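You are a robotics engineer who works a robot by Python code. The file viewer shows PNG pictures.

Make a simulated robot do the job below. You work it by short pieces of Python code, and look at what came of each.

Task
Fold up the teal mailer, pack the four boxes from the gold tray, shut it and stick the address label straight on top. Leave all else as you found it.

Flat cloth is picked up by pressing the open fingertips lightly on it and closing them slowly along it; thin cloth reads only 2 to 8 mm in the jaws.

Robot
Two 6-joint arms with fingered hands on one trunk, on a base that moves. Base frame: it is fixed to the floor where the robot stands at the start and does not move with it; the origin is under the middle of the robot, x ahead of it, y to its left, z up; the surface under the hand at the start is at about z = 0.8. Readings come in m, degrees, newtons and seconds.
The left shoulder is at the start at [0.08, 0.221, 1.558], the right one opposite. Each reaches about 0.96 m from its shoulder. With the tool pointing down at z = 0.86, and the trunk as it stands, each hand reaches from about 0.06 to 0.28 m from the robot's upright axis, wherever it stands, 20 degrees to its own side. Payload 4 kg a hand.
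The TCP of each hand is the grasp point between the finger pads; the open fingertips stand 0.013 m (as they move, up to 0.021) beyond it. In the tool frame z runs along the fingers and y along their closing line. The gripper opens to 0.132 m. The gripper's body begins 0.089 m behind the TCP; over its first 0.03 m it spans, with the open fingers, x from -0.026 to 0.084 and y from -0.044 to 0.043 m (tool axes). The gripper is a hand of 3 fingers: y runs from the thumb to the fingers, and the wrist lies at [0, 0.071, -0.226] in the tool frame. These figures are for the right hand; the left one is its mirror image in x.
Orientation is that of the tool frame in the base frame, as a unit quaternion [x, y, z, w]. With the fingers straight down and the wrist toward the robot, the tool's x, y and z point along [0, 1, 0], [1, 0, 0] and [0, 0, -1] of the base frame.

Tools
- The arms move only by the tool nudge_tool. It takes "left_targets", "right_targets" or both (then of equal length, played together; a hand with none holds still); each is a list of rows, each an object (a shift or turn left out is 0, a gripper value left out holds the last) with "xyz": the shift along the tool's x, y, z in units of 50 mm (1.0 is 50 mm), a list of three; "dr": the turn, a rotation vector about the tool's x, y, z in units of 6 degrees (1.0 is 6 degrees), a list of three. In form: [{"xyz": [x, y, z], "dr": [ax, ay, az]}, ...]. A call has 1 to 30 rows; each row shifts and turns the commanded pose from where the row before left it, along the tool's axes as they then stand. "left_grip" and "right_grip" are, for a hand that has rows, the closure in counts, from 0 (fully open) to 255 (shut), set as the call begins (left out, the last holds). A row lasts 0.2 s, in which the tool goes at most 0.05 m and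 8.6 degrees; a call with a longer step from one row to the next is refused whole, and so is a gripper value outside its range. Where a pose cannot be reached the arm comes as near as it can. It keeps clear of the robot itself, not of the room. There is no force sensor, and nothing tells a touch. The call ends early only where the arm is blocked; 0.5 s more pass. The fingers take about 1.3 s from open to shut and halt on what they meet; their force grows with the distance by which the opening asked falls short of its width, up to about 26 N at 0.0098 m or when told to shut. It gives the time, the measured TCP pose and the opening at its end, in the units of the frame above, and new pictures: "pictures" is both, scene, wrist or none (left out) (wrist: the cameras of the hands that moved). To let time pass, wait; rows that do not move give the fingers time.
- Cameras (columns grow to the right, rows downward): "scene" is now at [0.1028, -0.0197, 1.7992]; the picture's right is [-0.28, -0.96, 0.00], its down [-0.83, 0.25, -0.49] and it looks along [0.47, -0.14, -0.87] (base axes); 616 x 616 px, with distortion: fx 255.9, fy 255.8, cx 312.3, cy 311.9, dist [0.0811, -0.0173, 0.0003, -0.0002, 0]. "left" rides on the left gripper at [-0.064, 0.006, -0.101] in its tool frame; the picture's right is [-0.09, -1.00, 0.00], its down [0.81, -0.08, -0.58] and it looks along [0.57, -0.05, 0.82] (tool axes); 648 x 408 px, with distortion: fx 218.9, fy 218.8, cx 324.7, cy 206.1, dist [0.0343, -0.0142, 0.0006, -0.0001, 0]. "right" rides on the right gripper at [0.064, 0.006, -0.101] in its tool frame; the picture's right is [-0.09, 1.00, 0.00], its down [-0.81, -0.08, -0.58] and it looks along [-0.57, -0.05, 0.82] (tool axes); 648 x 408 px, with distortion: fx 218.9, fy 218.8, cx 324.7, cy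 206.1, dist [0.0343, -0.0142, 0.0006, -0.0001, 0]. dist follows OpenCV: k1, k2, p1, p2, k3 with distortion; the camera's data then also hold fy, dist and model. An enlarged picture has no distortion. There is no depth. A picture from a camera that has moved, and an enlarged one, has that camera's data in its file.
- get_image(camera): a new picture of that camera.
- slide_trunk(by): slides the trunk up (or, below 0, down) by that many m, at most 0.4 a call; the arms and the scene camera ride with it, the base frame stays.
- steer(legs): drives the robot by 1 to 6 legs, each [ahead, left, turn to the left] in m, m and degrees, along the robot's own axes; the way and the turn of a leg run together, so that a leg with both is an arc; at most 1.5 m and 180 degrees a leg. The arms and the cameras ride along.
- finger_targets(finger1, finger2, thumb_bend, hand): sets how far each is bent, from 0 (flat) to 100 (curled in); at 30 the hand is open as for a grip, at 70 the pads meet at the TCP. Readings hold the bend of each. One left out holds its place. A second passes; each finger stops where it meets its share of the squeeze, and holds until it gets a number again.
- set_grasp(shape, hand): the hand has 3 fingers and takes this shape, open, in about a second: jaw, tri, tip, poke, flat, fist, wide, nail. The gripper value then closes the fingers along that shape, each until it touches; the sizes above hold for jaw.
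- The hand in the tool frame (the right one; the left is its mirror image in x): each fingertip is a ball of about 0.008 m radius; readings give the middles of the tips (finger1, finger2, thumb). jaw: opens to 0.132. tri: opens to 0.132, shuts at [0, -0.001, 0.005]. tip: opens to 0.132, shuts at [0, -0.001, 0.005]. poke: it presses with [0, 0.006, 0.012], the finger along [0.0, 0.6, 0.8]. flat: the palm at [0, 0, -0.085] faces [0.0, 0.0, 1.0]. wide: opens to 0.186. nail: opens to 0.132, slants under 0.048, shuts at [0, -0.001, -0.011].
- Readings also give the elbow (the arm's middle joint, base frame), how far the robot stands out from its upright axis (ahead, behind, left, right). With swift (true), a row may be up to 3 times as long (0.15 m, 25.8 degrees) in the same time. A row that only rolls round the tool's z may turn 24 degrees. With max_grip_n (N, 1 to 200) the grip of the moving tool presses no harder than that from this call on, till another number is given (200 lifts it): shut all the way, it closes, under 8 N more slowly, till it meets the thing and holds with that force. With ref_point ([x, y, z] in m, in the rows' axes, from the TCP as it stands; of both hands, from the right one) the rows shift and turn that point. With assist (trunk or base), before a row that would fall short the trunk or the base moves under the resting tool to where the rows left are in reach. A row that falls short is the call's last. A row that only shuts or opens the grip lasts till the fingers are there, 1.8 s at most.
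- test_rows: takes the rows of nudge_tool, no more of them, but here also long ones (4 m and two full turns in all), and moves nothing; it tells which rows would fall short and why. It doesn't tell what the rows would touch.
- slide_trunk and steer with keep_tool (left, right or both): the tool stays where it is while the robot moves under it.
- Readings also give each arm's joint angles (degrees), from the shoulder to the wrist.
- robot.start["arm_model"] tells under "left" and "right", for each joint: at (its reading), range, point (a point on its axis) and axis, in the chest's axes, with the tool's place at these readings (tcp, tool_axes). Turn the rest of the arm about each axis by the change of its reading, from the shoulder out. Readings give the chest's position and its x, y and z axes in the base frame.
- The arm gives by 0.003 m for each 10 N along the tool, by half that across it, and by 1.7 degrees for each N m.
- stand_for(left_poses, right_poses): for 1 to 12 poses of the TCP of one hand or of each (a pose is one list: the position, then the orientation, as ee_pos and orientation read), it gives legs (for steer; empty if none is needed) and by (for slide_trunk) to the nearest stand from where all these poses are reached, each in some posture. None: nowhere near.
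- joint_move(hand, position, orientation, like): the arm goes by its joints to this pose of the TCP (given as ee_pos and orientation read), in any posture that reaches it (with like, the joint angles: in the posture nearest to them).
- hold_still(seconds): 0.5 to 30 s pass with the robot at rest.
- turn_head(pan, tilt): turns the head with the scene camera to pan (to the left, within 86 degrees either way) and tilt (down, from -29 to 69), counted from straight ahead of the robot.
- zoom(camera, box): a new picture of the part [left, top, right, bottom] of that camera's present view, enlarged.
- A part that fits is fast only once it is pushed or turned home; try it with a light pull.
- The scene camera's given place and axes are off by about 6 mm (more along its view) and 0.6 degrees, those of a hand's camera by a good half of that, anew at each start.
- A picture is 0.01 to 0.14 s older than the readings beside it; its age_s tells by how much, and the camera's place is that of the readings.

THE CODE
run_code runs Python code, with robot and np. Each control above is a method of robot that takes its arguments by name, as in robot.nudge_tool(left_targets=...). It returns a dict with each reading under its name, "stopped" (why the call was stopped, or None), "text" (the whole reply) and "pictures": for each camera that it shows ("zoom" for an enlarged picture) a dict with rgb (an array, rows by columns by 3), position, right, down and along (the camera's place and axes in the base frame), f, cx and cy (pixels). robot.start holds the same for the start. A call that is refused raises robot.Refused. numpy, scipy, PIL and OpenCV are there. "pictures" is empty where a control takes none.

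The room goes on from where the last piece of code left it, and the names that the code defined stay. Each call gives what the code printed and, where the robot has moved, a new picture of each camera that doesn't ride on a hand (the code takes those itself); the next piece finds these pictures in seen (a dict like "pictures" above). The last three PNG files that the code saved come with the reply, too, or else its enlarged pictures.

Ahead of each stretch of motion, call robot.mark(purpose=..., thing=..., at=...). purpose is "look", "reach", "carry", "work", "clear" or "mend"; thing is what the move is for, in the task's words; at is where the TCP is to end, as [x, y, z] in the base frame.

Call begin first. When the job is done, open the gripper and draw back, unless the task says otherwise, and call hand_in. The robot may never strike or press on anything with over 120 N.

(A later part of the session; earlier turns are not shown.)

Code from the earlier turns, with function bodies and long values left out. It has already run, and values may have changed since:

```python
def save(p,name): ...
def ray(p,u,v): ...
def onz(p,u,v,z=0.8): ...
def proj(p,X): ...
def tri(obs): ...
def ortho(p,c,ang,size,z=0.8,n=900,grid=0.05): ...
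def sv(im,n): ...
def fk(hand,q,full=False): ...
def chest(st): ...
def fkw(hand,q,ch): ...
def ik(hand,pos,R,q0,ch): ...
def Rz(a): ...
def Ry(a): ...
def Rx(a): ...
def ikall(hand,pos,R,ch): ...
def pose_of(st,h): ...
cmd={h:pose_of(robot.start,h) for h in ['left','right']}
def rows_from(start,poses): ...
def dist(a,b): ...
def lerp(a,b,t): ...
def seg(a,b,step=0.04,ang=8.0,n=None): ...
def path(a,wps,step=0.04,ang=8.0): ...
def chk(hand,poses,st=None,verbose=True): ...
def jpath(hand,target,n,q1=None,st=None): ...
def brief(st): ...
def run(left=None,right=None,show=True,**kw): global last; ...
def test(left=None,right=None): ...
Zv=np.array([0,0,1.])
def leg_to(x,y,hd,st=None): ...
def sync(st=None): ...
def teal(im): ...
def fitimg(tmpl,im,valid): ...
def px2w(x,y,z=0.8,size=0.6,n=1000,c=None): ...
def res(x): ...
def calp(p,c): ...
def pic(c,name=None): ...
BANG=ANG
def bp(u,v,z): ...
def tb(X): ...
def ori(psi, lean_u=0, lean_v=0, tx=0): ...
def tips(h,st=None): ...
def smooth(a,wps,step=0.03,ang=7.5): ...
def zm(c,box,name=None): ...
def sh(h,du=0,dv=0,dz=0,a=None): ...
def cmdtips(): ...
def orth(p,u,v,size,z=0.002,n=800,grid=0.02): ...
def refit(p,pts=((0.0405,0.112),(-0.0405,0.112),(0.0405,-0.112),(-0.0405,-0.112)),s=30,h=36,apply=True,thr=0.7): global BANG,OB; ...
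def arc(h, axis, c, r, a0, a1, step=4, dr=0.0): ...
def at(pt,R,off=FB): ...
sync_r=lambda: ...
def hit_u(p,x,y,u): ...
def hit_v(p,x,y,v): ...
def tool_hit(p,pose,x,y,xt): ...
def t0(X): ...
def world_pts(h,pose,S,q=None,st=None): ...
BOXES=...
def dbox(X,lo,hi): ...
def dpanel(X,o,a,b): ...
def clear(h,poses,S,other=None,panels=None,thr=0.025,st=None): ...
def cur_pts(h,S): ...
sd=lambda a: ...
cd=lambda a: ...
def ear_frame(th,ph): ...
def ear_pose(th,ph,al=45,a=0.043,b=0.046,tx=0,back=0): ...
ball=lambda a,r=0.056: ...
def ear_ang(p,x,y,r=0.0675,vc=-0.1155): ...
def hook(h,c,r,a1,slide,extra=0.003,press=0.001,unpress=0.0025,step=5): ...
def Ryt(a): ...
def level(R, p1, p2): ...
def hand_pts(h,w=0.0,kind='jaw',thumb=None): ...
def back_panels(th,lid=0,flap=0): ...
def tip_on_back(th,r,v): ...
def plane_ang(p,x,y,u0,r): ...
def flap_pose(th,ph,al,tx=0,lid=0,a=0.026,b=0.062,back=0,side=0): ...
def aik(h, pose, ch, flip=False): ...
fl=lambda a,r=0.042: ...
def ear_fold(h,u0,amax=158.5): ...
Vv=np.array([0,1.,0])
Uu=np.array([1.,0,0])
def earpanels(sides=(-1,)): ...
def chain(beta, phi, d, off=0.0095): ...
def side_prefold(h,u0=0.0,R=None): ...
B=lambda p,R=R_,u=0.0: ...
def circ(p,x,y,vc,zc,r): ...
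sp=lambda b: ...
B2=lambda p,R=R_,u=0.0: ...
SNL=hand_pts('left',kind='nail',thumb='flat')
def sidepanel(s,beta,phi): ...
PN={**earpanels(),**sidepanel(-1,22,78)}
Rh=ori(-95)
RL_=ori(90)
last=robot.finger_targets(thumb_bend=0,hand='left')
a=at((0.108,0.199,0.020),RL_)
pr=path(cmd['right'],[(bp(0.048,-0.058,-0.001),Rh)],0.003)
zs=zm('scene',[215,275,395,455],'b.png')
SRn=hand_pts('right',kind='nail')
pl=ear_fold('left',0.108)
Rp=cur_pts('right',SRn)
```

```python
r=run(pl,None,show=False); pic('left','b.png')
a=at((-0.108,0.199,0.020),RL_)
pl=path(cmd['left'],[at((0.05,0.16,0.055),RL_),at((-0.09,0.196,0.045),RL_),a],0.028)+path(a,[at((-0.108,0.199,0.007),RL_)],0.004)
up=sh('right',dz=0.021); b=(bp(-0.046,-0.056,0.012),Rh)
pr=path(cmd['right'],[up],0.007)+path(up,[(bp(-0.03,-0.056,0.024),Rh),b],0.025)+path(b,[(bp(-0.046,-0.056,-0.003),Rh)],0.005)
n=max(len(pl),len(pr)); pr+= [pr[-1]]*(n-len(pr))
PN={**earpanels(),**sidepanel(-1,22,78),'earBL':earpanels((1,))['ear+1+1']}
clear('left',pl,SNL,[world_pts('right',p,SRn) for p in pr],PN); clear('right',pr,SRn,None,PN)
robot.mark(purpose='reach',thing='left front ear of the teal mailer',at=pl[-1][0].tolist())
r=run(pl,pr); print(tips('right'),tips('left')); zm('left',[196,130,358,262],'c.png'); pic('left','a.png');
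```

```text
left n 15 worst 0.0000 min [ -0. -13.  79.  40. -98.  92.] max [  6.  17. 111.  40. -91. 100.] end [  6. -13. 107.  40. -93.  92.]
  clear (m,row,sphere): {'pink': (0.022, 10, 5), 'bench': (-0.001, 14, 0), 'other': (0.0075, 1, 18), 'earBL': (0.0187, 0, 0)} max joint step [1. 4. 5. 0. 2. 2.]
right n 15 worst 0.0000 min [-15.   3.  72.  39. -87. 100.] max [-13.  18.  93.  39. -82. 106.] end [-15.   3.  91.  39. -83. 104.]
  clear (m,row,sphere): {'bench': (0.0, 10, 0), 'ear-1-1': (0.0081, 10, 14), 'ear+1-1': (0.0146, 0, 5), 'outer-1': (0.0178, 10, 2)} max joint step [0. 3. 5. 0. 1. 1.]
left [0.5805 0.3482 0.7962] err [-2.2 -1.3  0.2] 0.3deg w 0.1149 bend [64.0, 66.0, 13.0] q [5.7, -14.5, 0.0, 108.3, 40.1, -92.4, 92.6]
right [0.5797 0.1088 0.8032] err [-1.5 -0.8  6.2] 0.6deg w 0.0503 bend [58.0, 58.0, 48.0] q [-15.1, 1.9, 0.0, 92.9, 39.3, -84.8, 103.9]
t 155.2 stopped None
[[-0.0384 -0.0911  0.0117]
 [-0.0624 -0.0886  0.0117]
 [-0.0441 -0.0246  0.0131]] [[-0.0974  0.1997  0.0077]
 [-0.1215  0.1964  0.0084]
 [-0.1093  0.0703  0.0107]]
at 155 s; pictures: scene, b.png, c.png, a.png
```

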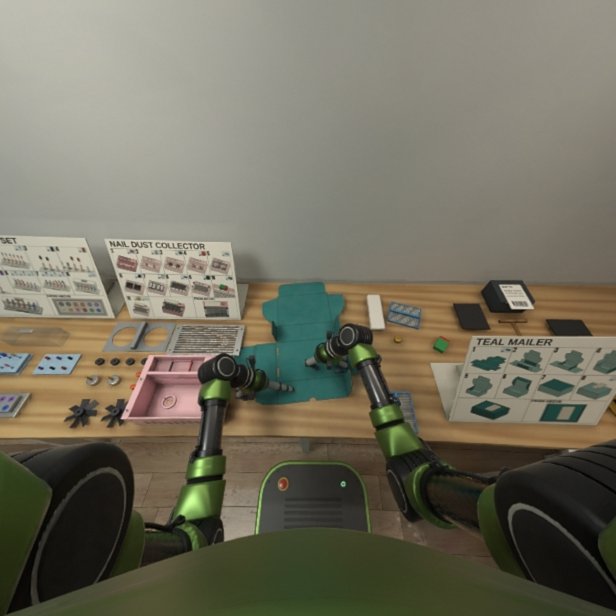

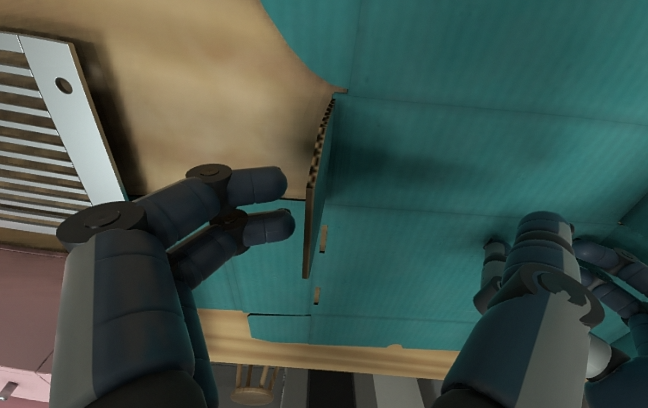

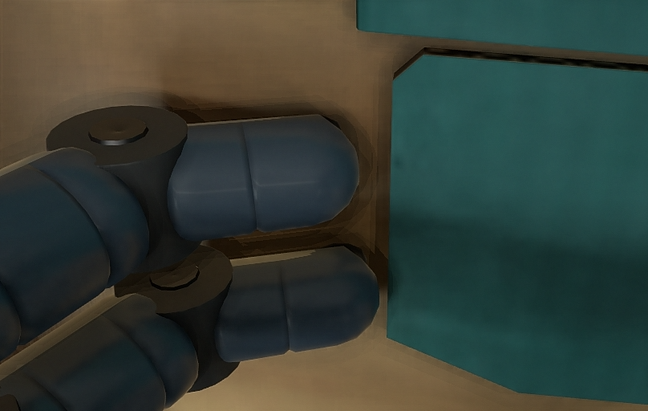

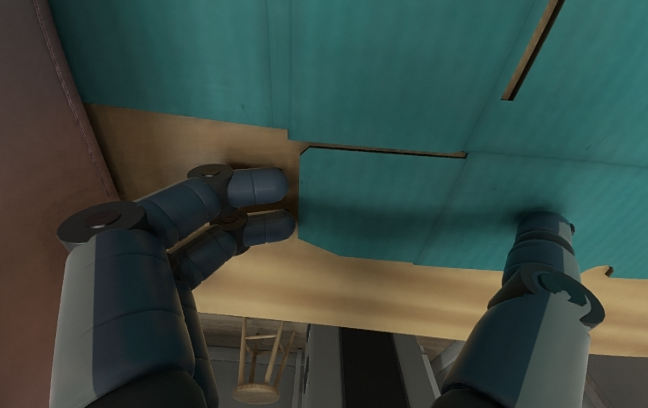

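```python
pl=hook('left',(0,1),0.0715,40,0.0095,extra=0.002,press=0.0015,unpress=0.003)
robot.mark(purpose='work',thing='left front ear of the teal mailer',at=pl[-1][0].tolist())
r=run(pl,None); print(tips('left'),last['left_fingertips'])
Ln=pic('left','a.png')
pl=ear_fold('left',-0.108); Rp=cur_pts('right',SRn)
clear('left',pl,SNL,Rp,PN)
```

```text
left [0.5731 0.3228 0.8427] err [-2.3  0.   0.5] 0.4deg w 0.1182 bend [62.0, 62.0, 13.0] q [0.2, -14.0, 0.0, 115.7, 39.7, -95.1, 101.8]
right [0.5797 0.1083 0.803 ] err [-1.5 -1.3  6. ] 0.7deg w 0.0501 bend [58.0, 58.0, 48.0] q [-14.9, 1.9, 0.0, 92.9, 39.4, -84.8, 103.7]
t 158.7 stopped None
[[-0.0979  0.1756  0.0531]
 [-0.1219  0.1748  0.0529]
 [-0.1096  0.0439  0.057 ]] [[-0.0125, 0.0281, -0.0103], [0.0115, 0.0274, -0.0102], [-0.0002, -0.1036, -0.0146]]
left n 21 worst 0.0000 min [-19. -13. 105.  36. -97.  93.] max [  6.  -9. 114.  40. -80. 114.] end [ -5. -12. 113.  39. -92. 105.]
  clear (m,row,sphere): {'pink': (0.022, 3, 5), 'bench': (0.004, 3, 0)} max joint step [4. 1. 4. 1. 4. 4.]
at 159 s; pictures: scene, a.png
```

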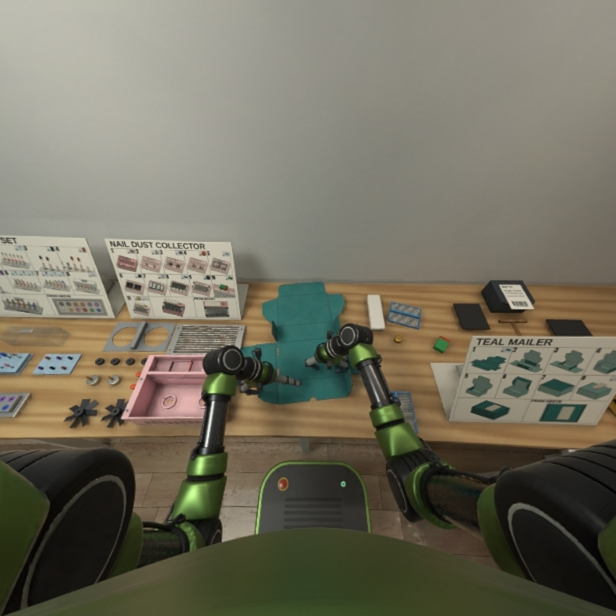

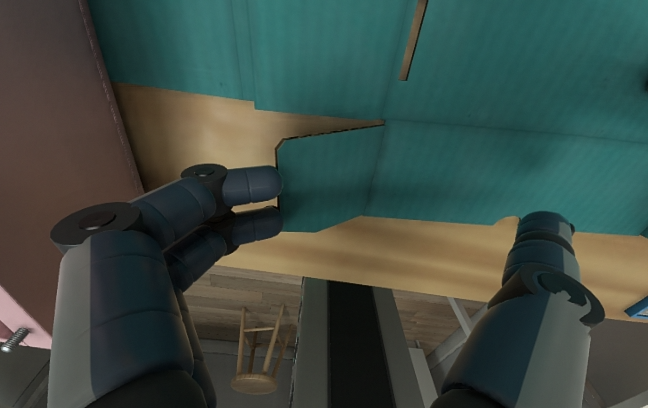

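```python
r=run(pl,None); pic('left','a.png'); zs=zm('scene',[215,275,395,455],'b.png')
refit(zs,pts=[(-0.143,0),(-0.0405,0.112),(0.0405,0.112),(0.15,-0.112),(0.26,0.17),(0.0405,-0.112)],thr=0.9)
SJL=hand_pts('left',0.0)
RS=Rz(BANG)@Rz(12)@Rz(-BANG)@ori(90,lean_v=44)
ST=np.array([0,0.008+0.02*0.707,0.005-0.02*0.707])   # middle between the two fingers, 20 mm behind the tips
def wallpt(th,a,b,f=1): return np.array([f*(0.0765+b*cd(th)-a*sd(th)),0.001+b*sd(th)+a*cd(th)])
def edge_b(a): return np.interp(a,[0,0.0475,0.072],[0.0705,0.067,0.0545])
def stick_back(th,gap=0.0,a=None):
    a=np.interp(th,[0,90],[0.046,0.044]) if a is None else a
    p=wallpt(th,a,edge_b(a)+0.0092+gap); return at((p[0]+0.012,0.1195,p[1]),RS,ST)
ths=[0,5,12,20,30,40,50,60,70,80,86,90]
ps=[stick_back(t) for t in ths]
def allp(thb,thf=0,lid=-12):
    d={k:v for k,v in back_panels(thb,lid if thb>12 else 0,16).items() if 'ear' not in k}; d.update(sidepanel(-1,22,78)); 
    for s in (-1,1):
        w=np.array([-cd(thf),0,sd(thf)]); m=np.array([sd(thf),0,cd(thf)]); d['fear%+d'%s]=(np.array([-0.0765,s*0.1155,0.001])+0.004*w,0.062*w,0.072*(s*0.1*Vv+0.995*m))
    return d
Rp=cur_pts('right',SRn)
clear('left',ps,SJL,Rp,lambda i:allp(ths[i],lid=0))
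```

```text
left [0.5654 0.2923 0.8395] err [-2.2 -2.1  0.1] 0.4deg w 0.1152 bend [64.0, 67.0, 13.0] q [-5.6, -13.5, 0.0, 114.5, 39.2, -90.9, 105.8]
right [0.5796 0.1065 0.8016] err [-1.6 -3.1  4.6] 0.7deg w 0.0505 bend [58.0, 58.0, 48.0] q [-15.0, 1.9, 0.0, 92.9, 39.4, -84.9, 103.8]
t 163.5 stopped None
(-0.143, 0) 1.00 0.0 0.0
(-0.0405, 0.112) 0.56 12.6 -14.4
(0.0405, 0.112) 0.99 0.6 0.0
(0.15, -0.112) 0.51 0.0 15.6
(0.26, 0.17) 1.00 1.2 0.6
(0.0405, -0.112) 0.56 15.0 -8.4
turn 0.01 shift [0.0006 0.0002]
left n 12 worst 0.0000 min [ 12.   5.  45.  84. -86.  74.] max [ 14.  29.  84.  86. -83.  91.] end [ 14.   5.  84.  84. -86.  90.]
  clear (m,row,sphere): {'back': (0.0085, 11, 0), 'lid': (0.0081, 11, 0), 'flapL': (0.0034, 9, 33)} max joint step [0. 3. 6. 0. 0. 3.]
at 164 s; pictures: scene, a.png, b.png
```

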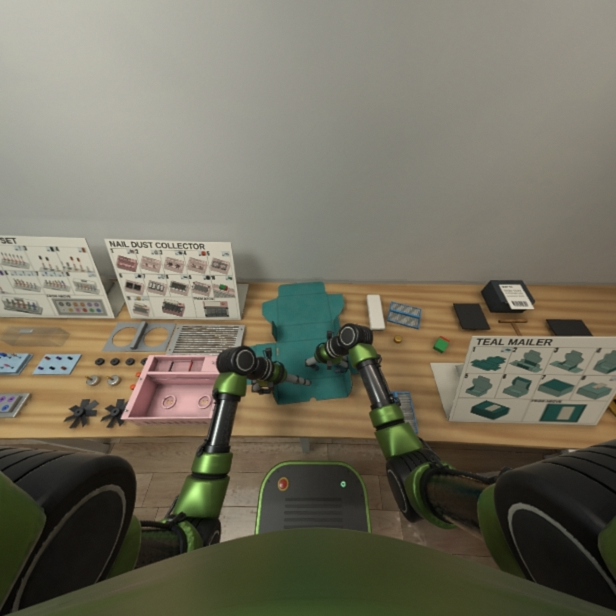

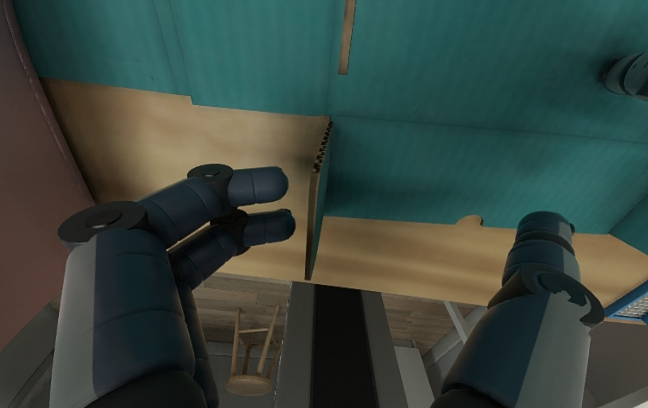

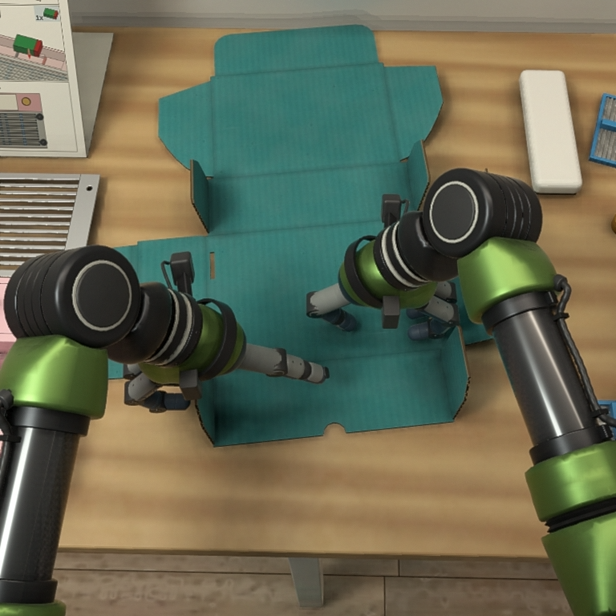

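```python
st0=stick_back(0,gap=0.012)
robot.mark(purpose='reach',thing='back wall of the teal mailer',at=st0[0].tolist())
pl=path(cmd['left'],[at((-0.085,0.155,0.125),ori(94,lean_v=6))],0.025)
r=run(pl,None,show=False)
last=robot.set_grasp(shape='jaw',hand='left')
hi=(st0[0]+Zv*0.06-Rz(BANG)@Uu*0.01,RS)
mid=(bp(0.04,0.125,0.125),lerp(cmd['left'],hi,0.55)[1])
pl=path(cmd['left'],[mid,hi],0.028,5)+path(hi,[st0],0.015)
clear('left',pl,hand_pts('left',0.05),Rp,earpanels((1,)))
r=run(pl,None,left_grip=255); print(tips('left'),last['left_fingertips'])
Ln=pic('left','a.png'); zs=zm('scene',[215,255,395,435],'b.png')
```

```text
left n 15 worst 0.0000 min [   5.   -5.   39.   51. -100.   72.] max [ 12.  32. 117.  86. -82. 111.] end [ 12.  32.  39.  86. -82.  72.]
  clear (m,row,sphere): {'bench': (0.0213, 14, 0), 'ear+1+1': (0.002, 11, 10)} max joint step [2. 5. 9. 4. 2. 5.]
left [0.84   0.1958 0.8556] err [-1.8 -2.  -0.2] 0.2deg w 0.0334 bend [59.0, 59.0, 60.0] q [11.6, 29.9, 0.0, 43.3, 86.3, -82.4, 73.8]
right [0.5799 0.1069 0.8016] err [-1.3 -2.7  4.6] 0.9deg w 0.05 bend [58.0, 58.0, 48.0] q [-15.0, 1.8, 0.0, 93.1, 39.5, -84.9, 103.8]
t 169.4 stopped None
[[0.1892 0.112  0.0332]
 [0.1651 0.107  0.0332]
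 [0.1844 0.0744 0.0714]] [[-0.0123, 0.026, 0.006], [0.0123, 0.026, 0.0059], [0.0002, -0.0263, 0.0036]]
at 170 s; pictures: scene, a.png, b.png
```

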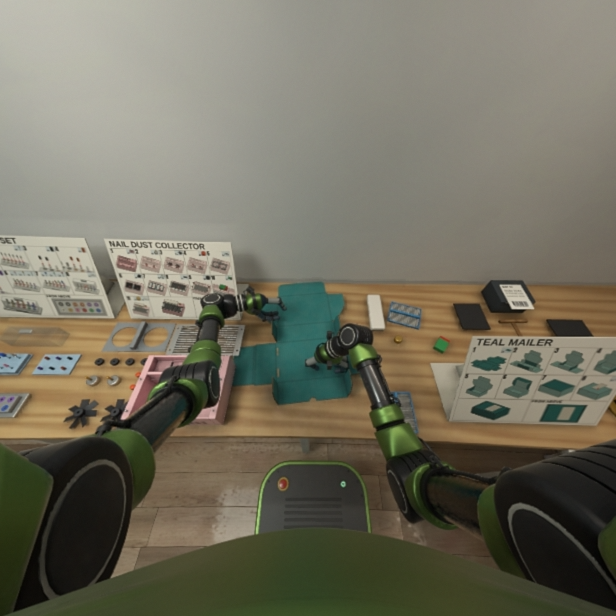

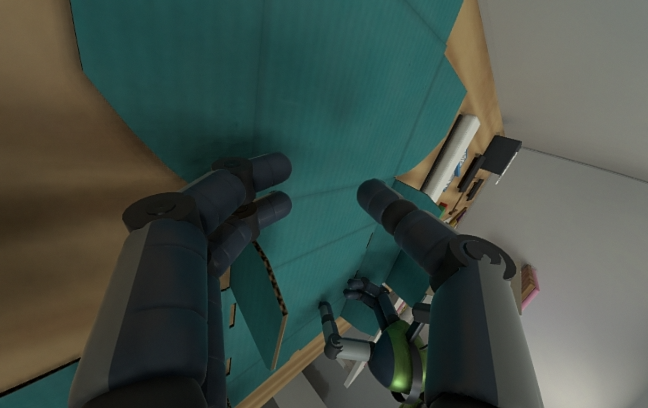

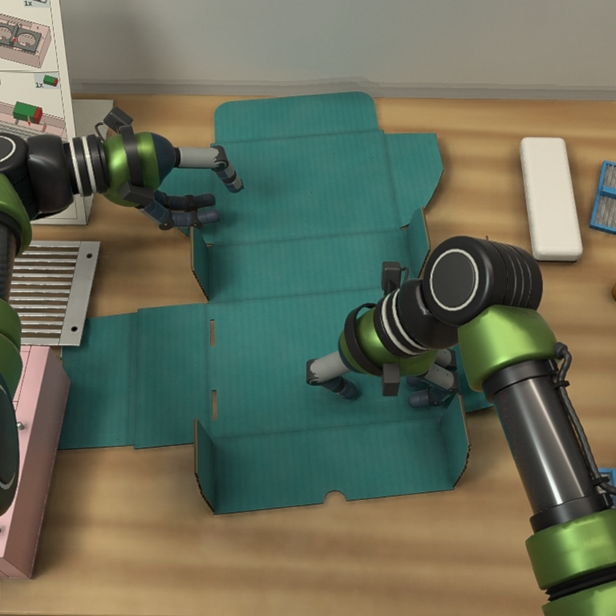

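```python
r=run([cmd['left']]*4,None,left_grip=255); print(tips('left'),last['left_fingertips'])
Ln=pic('left','a.png')
```

```text
left [0.8401 0.1958 0.8557] err [-1.7 -2.  -0.1] 0.2deg w 0.0003 bend [73.0, 73.0, 73.0] q [11.5, 29.9, 0.0, 43.4, 86.2, -82.3, 73.9]
right [0.5799 0.1067 0.8013] err [-1.3 -2.9  4.3] 0.8deg w 0.0496 bend [58.0, 58.0, 48.0] q [-15.0, 1.8, 0.0, 93.1, 39.4, -84.9, 103.8]
t 171.2 stopped None
[[0.192  0.0968 0.0519]
 [0.1685 0.0922 0.0527]
 [0.1798 0.0955 0.0539]] [[-0.0118, 0.0019, 0.0035], [0.0122, 0.0016, 0.0026], [0.0004, 0.0014, 0.0011]]
at 171 s; pictures: scene, a.png
```

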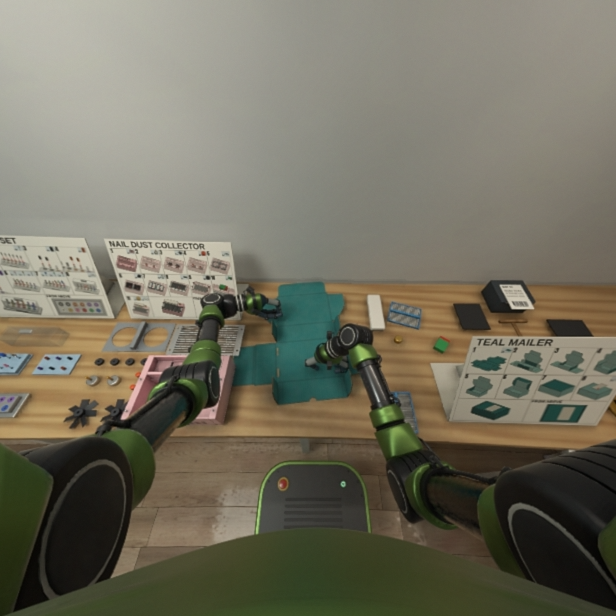

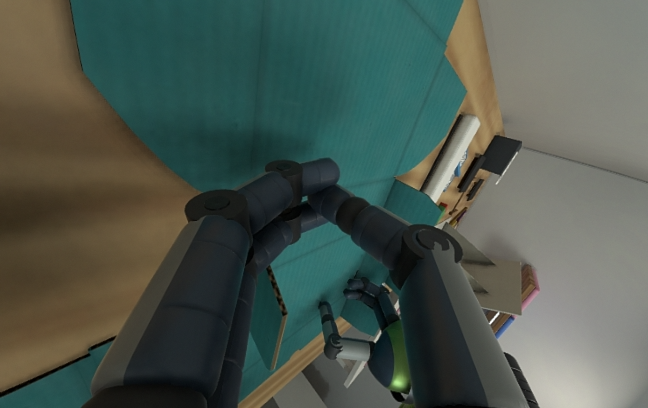

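```python
pL=pose_of(last,'left')
DIPc=tool_hit(Ln,pL,284,166,-.021); PIPc=tool_hit(Ln,pL,218,203,-.023); print(DIPc,PIPc,tool_hit(Ln,pL,428,238,-.011))
for t in (np.array([0,0.0018,0.003]),DIPc*[0,1,1],PIPc*[0,1,1]): print(tb(pL[0]+pL[1]@t))
print(tb(pL[0]+pL[1]@ST))
```

```text
[-0.021   0.0187 -0.0087] [-0.023   0.0333 -0.0413] [-0.011  -0.0371 -0.0377]
[0.1804 0.0946 0.0523]
[0.1762 0.1144 0.0489]
[0.1693 0.1469 0.0621]
[0.1757 0.1171 0.0468]
at 171 s; pictures: none, as the robot has not moved
```

```python
ST=np.array([0,0.0135,-0.005])
pl=[stick_back(0,gap=0.007),stick_back(0,gap=0.002)]+[stick_back(t) for t in (4,10,17,25,33,41,50)]
robot.mark(purpose='work',thing='back wall of the teal mailer',at=stick_back(90)[0].tolist())
r=run(pl,None); print(tips('left'))
Ln=pic('left','a.png'); zs=zm('scene',[215,235,395,415],'b.png')
```

```text
left [0.772  0.2246 0.8977] err [ 0.6 -1.7  3.5] 0.2deg w 0.0003 bend [73.0, 75.0, 73.0] q [13.6, 13.4, 0.0, 75.7, 84.1, -85.6, 89.2]
right [0.5798 0.107  0.8017] err [-1.4 -2.6  4.7] 0.8deg w 0.0502 bend [58.0, 58.0, 48.0] q [-15.0, 1.9, 0.0, 93.1, 39.4, -84.9, 103.7]
t 173.5 stopped None
[[0.1188 0.1066 0.0939]
 [0.0959 0.1002 0.0976]
 [0.1066 0.1053 0.0959]]
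at 174 s; pictures: scene, a.png, b.png
```

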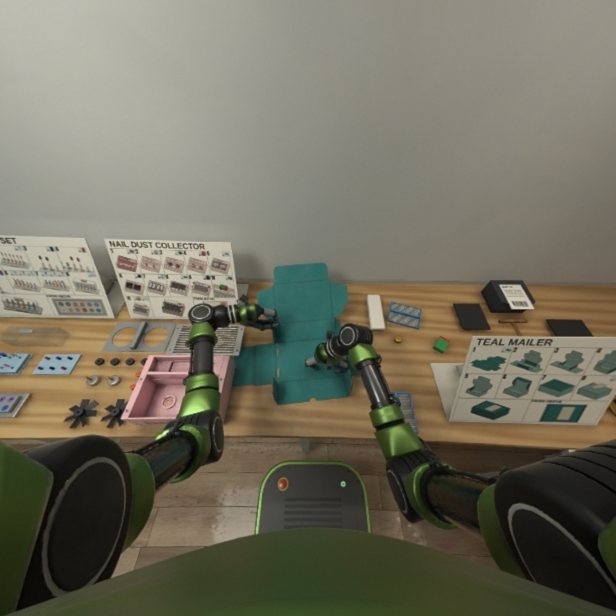

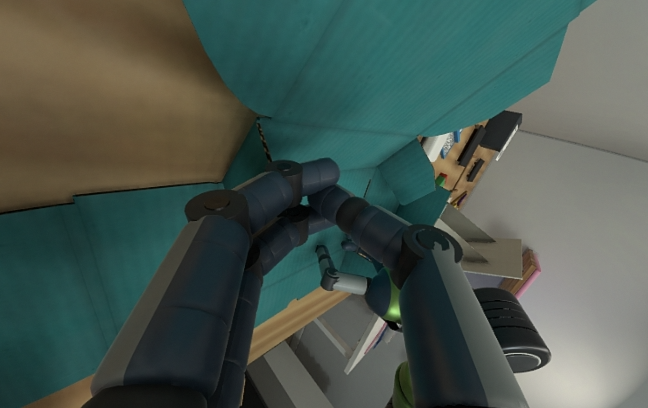

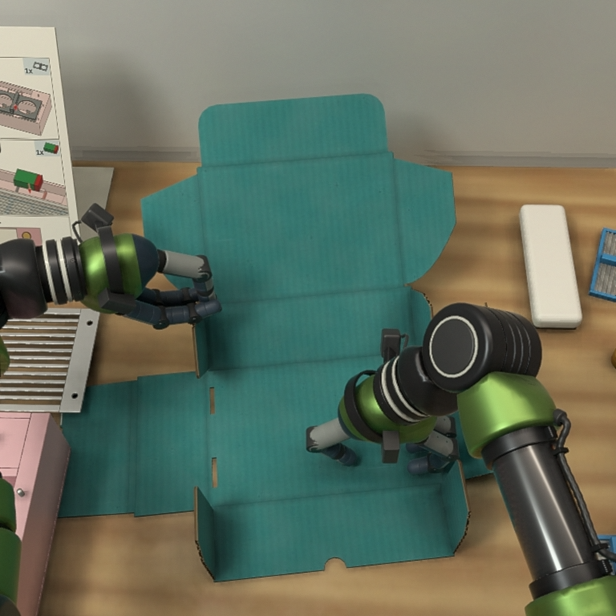

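```python
ps=pic('scene','s.png'); pl=pic('left','l.png'); pr=pic('right','r.png')
```

```text
at 174 s; pictures: s.png, l.png, r.png
```

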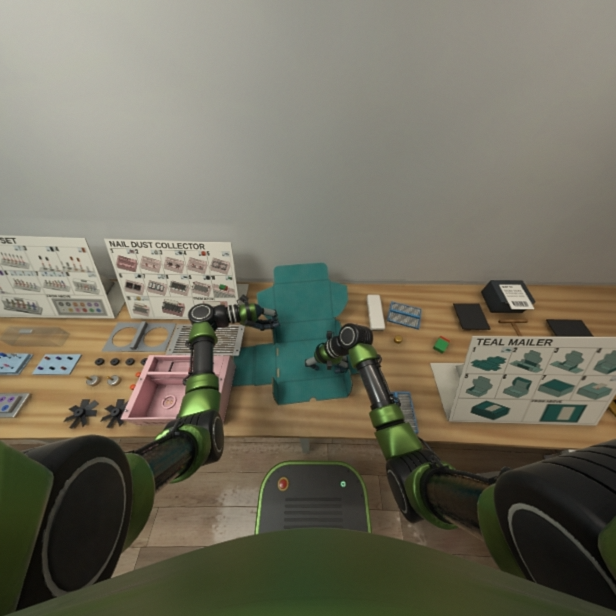

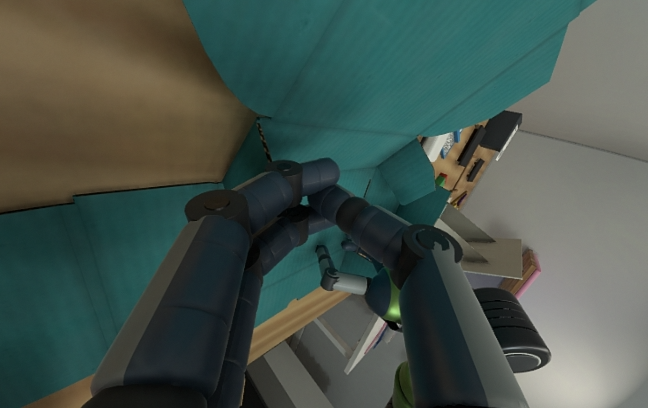

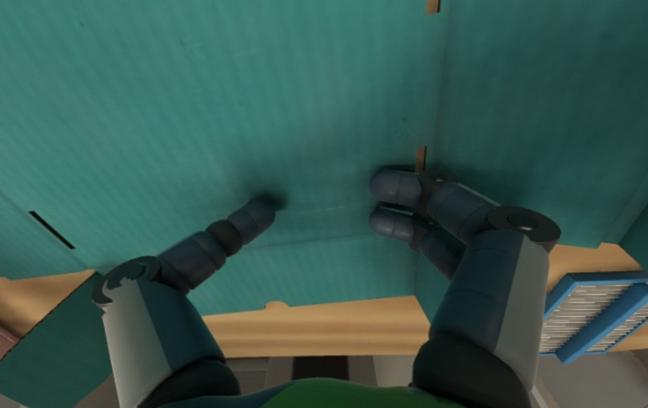

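```python
print(BOXES)
z=zm('scene',[220,250,390,420],'z.png')
```

```text
{'pink': ([-0.22, 0.272, 0], [-0.01, 0.55, 0.095]), 'white': ([0.122, -0.275, 0], [0.29, -0.215, 0.025]), 'filter': ([-0.23, -0.31, 0], [-0.105, -0.218, 0.012]), 'knob': ([0.07, -0.333, 0], [0.1, -0.303, 0.02]), 'wall': ([0.385, -2, -1], [1, 2, 2]), 'bench': ([-0.245, -1.5, -0.04], [0.385, 1.5, 0.0]), 'grille': ([0.01, 0.272, 0], [0.15, 0.5, 0.01]), 'disp': ([0.13, -0.78, 0], [0.3, -0.62, 0.1])}
at 174 s; pictures: z.png
```

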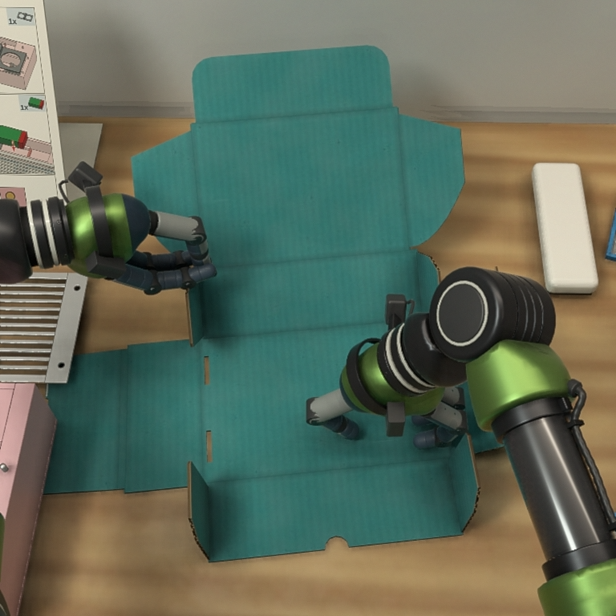

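```python
ps_=[stick_back(t) for t in (56,62,68,74)]
robot.mark(purpose='work',thing='back wall of the teal mailer',at=list(map(float,stick_back(90)[0])))
r=run(left=ps_)
print(tips('left'))
pl=pic('left','l.png'); z=zm('scene',[220,250,390,420],'z.png'); pr=pic('right','r.png')
```

```text
left [0.7351 0.2337 0.896 ] err [-1.3 -2.2  3.5] 0.2deg w 0.0003 bend [73.0, 75.0, 73.0] q [14.2, 7.4, 0.0, 83.3, 84.0, -86.6, 91.0]
right [0.5798 0.107  0.8016] err [-1.4 -2.6  4.6] 0.9deg w 0.0503 bend [58.0, 58.0, 48.0] q [-14.9, 1.9, 0.0, 92.9, 39.5, -84.9, 103.7]
t 174.9 stopped None
[[0.0808 0.1056 0.0922]
 [0.0581 0.0991 0.0976]
 [0.0686 0.1043 0.0942]]
at 175 s; pictures: scene, l.png, z.png, r.png
```

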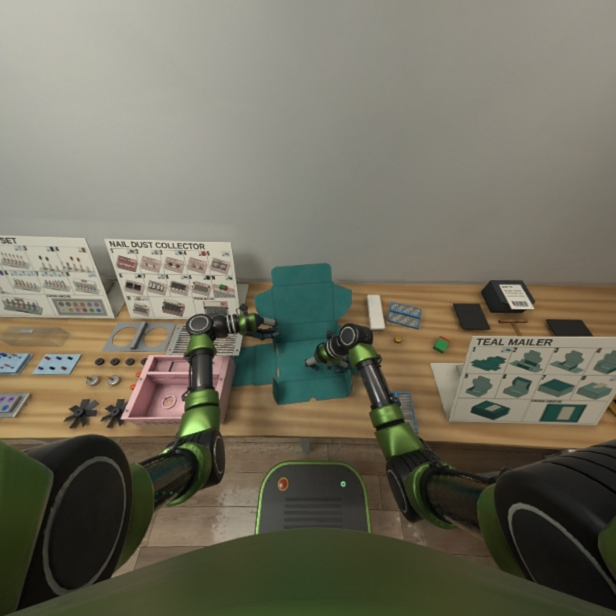

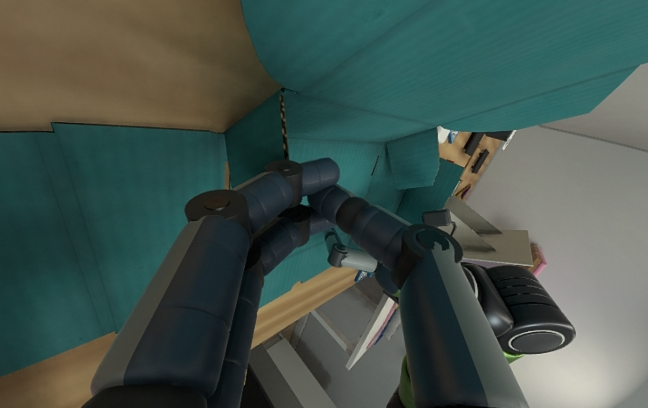

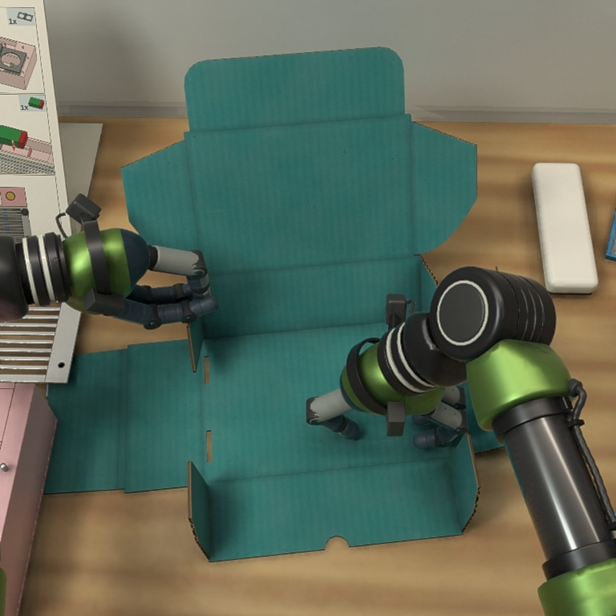

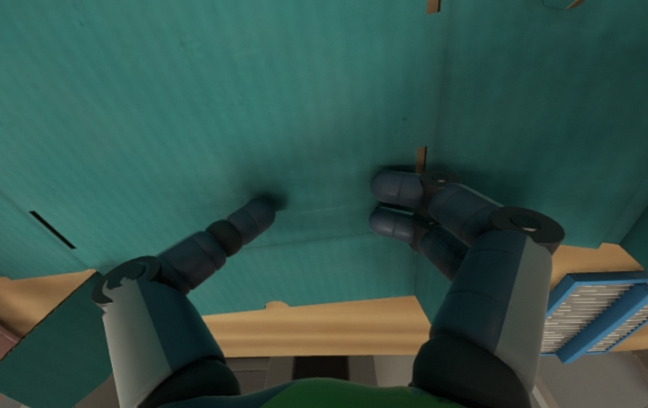

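```python
print(plane_ang(z,203,270,0.0765,0.0725), plane_ang(z,416,255,0.0765,0.0725), plane_ang(z,308,263,0.0765,0.0725))
print(hit_v(pl,283,88,0.1155), hit_v(pl,226,131,0.1155), hit_v(pl,287,160,0.119))
z1=zm('left',[190,70,370,250],'z1.png'); z2=zm('scene',[255,310,305,360],'z2.png')
```

```text
[(array([0.1248, 0.108 , 0.0551]), 48.3), (array([0.1457, 0.1113, 0.0227]), 17.4)] [(array([ 0.1165, -0.1094,  0.0615]), 56.5), (array([ 0.1481, -0.1178,  0.012 ]), 8.7)] [(array([0.1195, 0.0011, 0.0594]), 53.6), (array([ 0.1475, -0.0003,  0.0158]), 11.8)]
[0.1152 0.1155 0.0632] [0.0792 0.1155 0.0053] [0.0854 0.119  0.0786]
at 175 s; pictures: z1.png, z2.png
```

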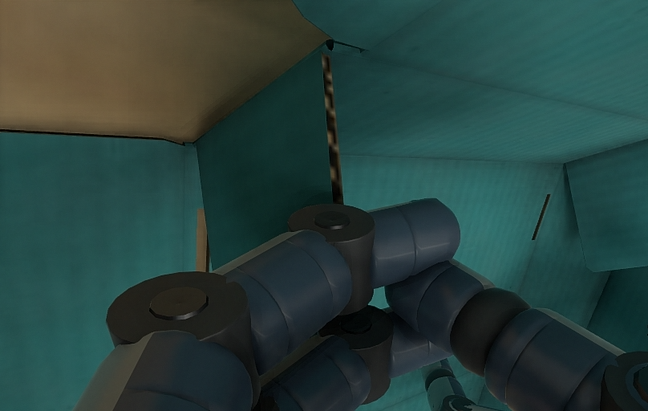

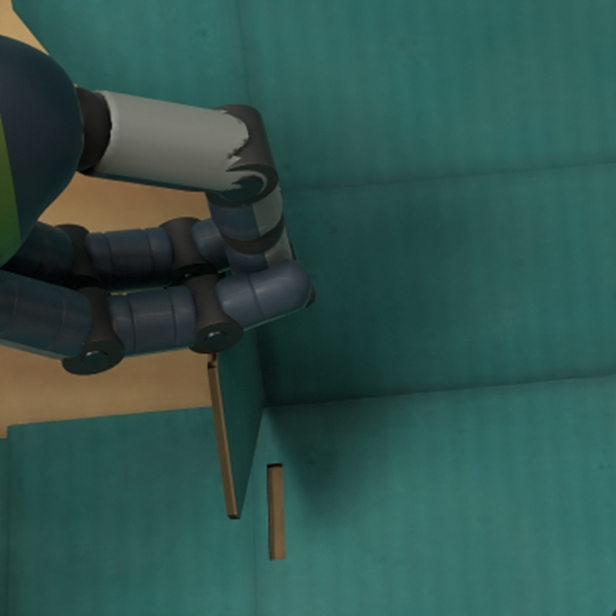

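```python
ps_=[sh('left',dz=-d,a=stick_back(t)) for t,d in ((79,0.001),(84,0.002),(88,0.003),(90,0.004))]
r=run(left=ps_)
print(tips('left'))
pl=pic('left','l.png'); z=zm('scene',[220,250,390,420],'z.png'); pr=pic('right','r.png')
```

```text
left [0.7134 0.2422 0.8865] err [-1.4  0.4  7.3] 0.4deg w 0.0003 bend [75.0, 76.0, 73.0] q [14.8, 4.0, 0.0, 85.8, 84.0, -86.8, 89.8]
right [0.5795 0.1067 0.8014] err [-1.7 -2.9  4.4] 0.6deg w 0.0503 bend [58.0, 58.0, 48.0] q [-15.0, 2.0, 0.0, 92.7, 39.3, -84.7, 103.8]
t 176.3 stopped None
[[0.0585 0.1063 0.0879]
 [0.0356 0.1004 0.0893]
 [0.0464 0.1075 0.0857]]
at 177 s; pictures: scene, l.png, z.png, r.png
```

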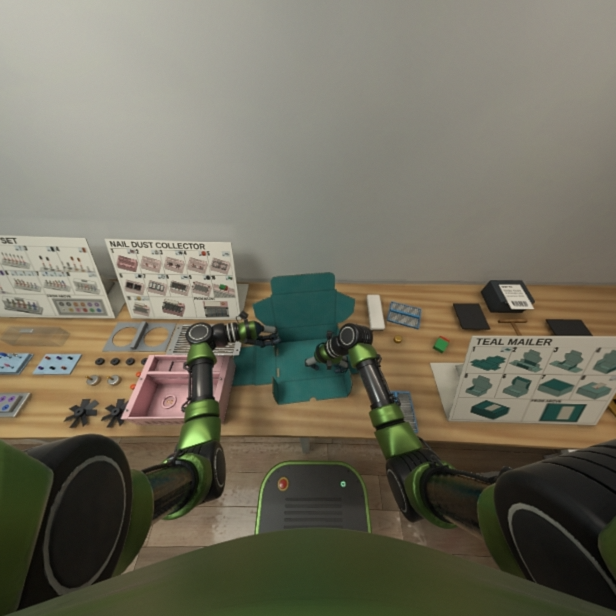

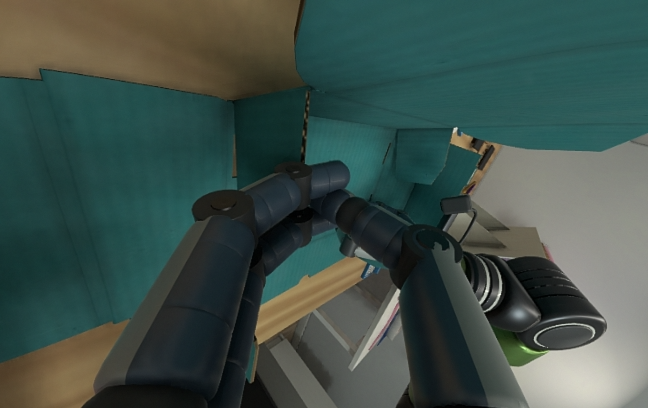

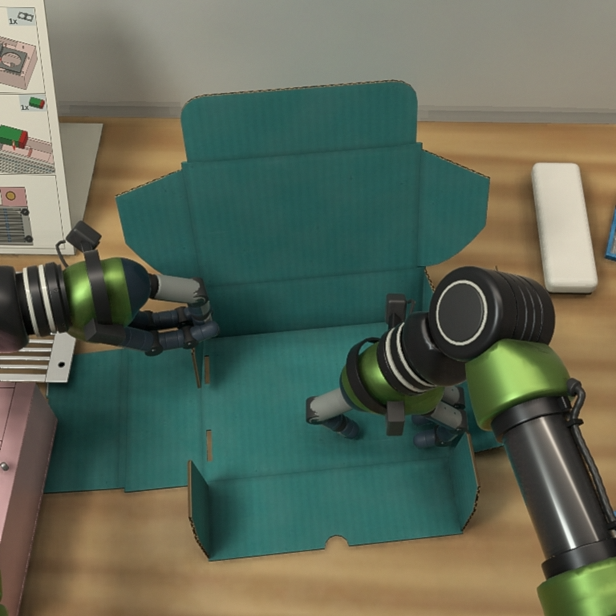

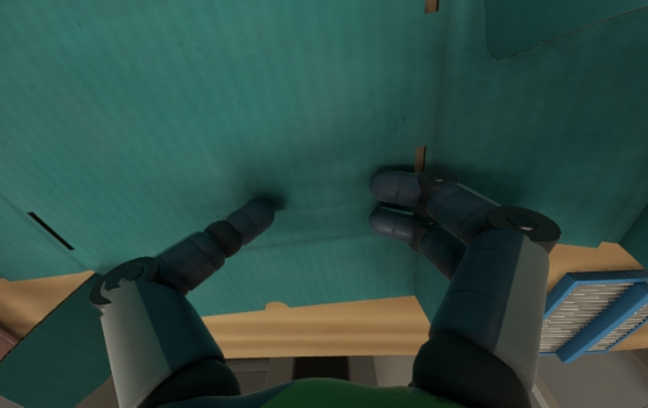

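```python
print(hit_v(pl,308,87,0.1155), hit_v(pl,234,100,0.1155), hit_v(pl,303,160,0.119))
print(plane_ang(z,200,281,0.0765,0.0725), plane_ang(z,423,267,0.0765,0.0725))
z1=zm('left',[200,70,380,250],'z1.png'); z2=zm('scene',[255,320,305,370],'z2.png'); z3=zm('left',[360,100,500,240],'z3.png')
```

```text
[0.0948 0.1155 0.0707] [0.0775 0.1155 0.0043] [0.0654 0.119  0.0798]
[(array([0.1029, 0.11  , 0.0686]), 68.7), (array([ 0.1488,  0.1177, -0.0042]), -4.1)] [(array([ 0.0948, -0.1127,  0.0712]), 75.4), (array([ 0.1475, -0.1275, -0.0134]), -11.5)]
at 177 s; pictures: z1.png, z2.png, z3.png
```

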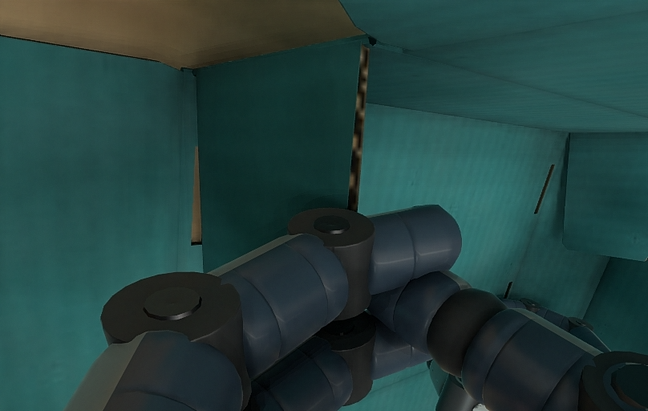

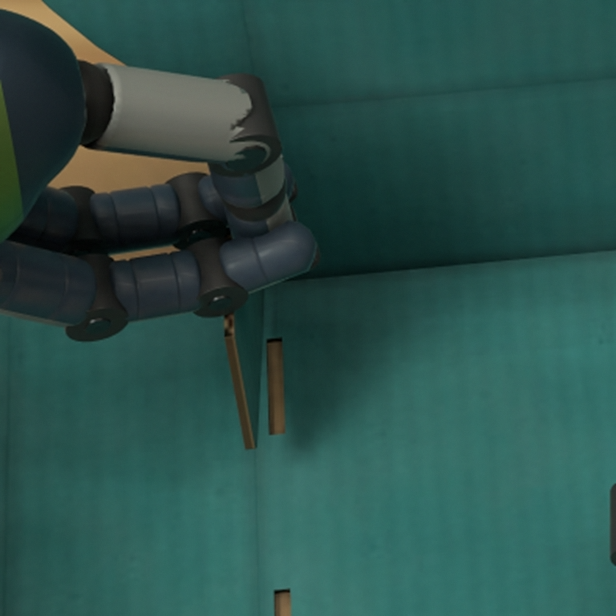

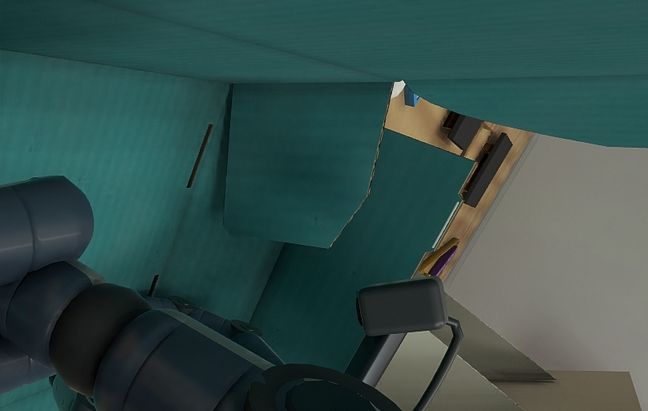

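```python
robot.mark(purpose='work',thing='back wall of the teal mailer',at=list(map(float,sh('left',du=-0.022,dz=-0.001)[0])))
ps_=path(cmd['left'],[sh('left',du=-0.022,dz=-0.001)],0.006)
r=run(left=ps_)
print(tips('left'))
pl=pic('left','l.png'); z=zm('scene',[220,250,390,420],'z.png'); z2=zm('scene',[255,320,305,370],'z2.png')
```

```text
left [0.6927 0.2447 0.8815] err [-0.8 -2.9  3.3] 0.2deg w 0.0003 bend [76.0, 75.0, 74.0] q [15.1, 0.7, 0.0, 88.5, 84.2, -87.2, 89.4]
right [0.578  0.1087 0.8024] err [-3.2 -0.9  5.4] 0.7deg w 0.0503 bend [58.0, 58.0, 48.0] q [-15.0, 1.9, 0.0, 92.9, 39.5, -84.9, 103.8]
t 178.2 stopped None
[[0.0379 0.1035 0.0832]
 [0.0139 0.0983 0.083 ]
 [0.0258 0.1053 0.08  ]]
at 179 s; pictures: scene, l.png, z.png, z2.png
```

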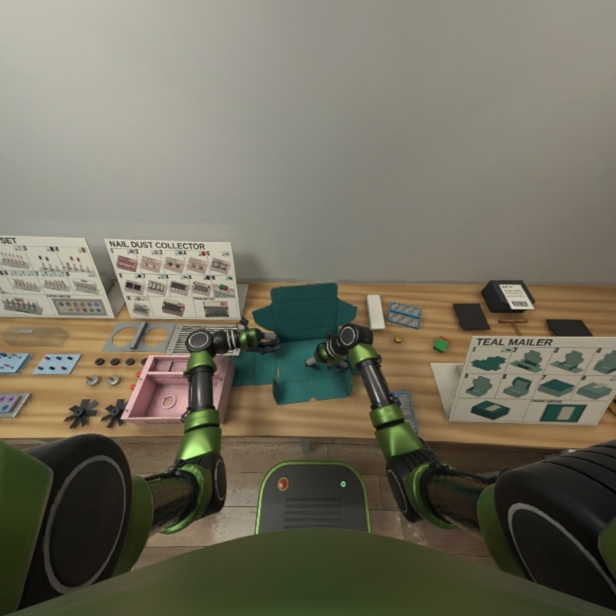

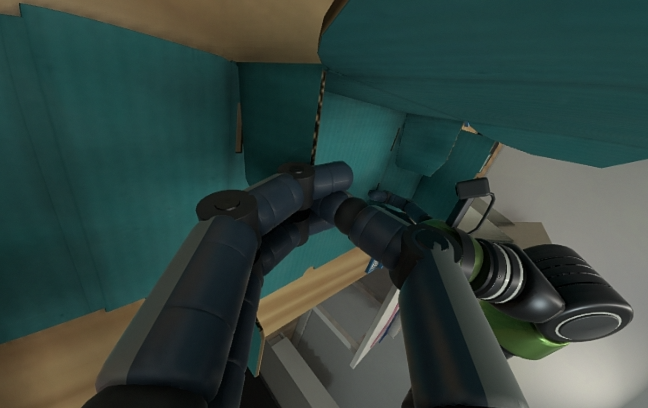

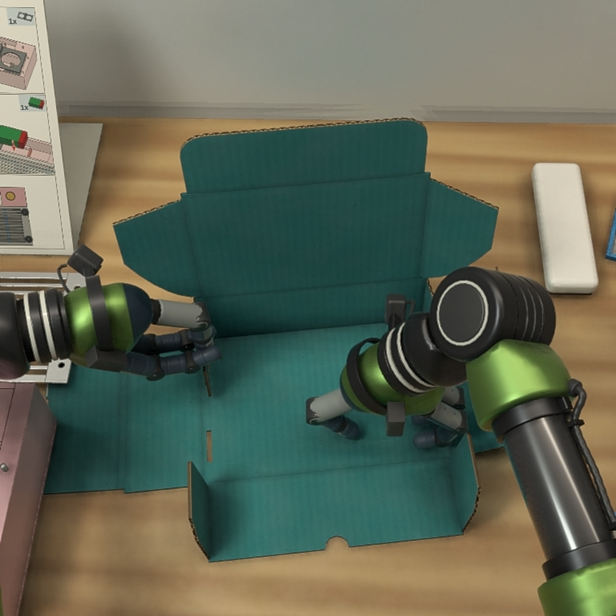

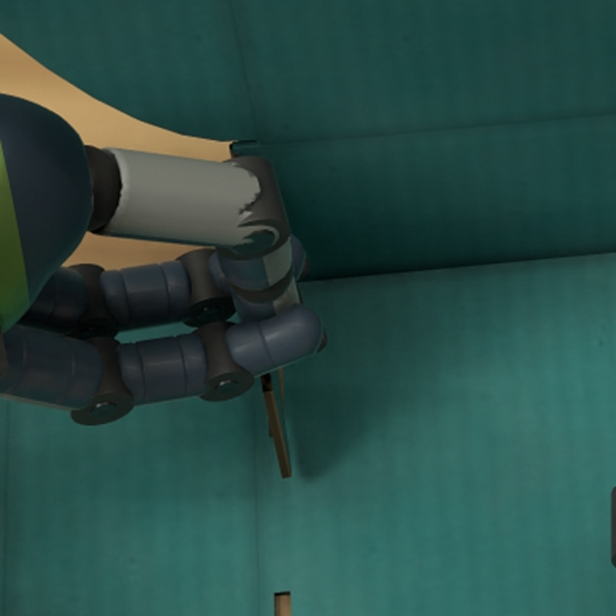

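```python
print(hit_v(pl,326,66,0.1155), hit_v(pl,237,63,0.1155))
print('ear far bottom', hit_u(z2,287,476,0.0045), tb(onz(z2,287,476,0.805)), 'ear far top', hit_u(z2,268,385,0.0045))
print(hit_u(pl,246,178,0.0045))
z1=zm('left',[200,40,380,220],'z1.png'); z3=zm('left',[360,90,520,250],'z3.png'); pr=pic('right','r.png')
```

```text
[0.0814 0.1155 0.0758] [0.0758 0.1155 0.0066]
ear far bottom [0.0045 0.1086 0.0132] [0.0084 0.1094 0.005 ] ear far top [0.0045 0.1074 0.072 ]
[0.0045 0.1041 0.0047]
at 181 s; pictures: z1.png, z3.png, r.png
```

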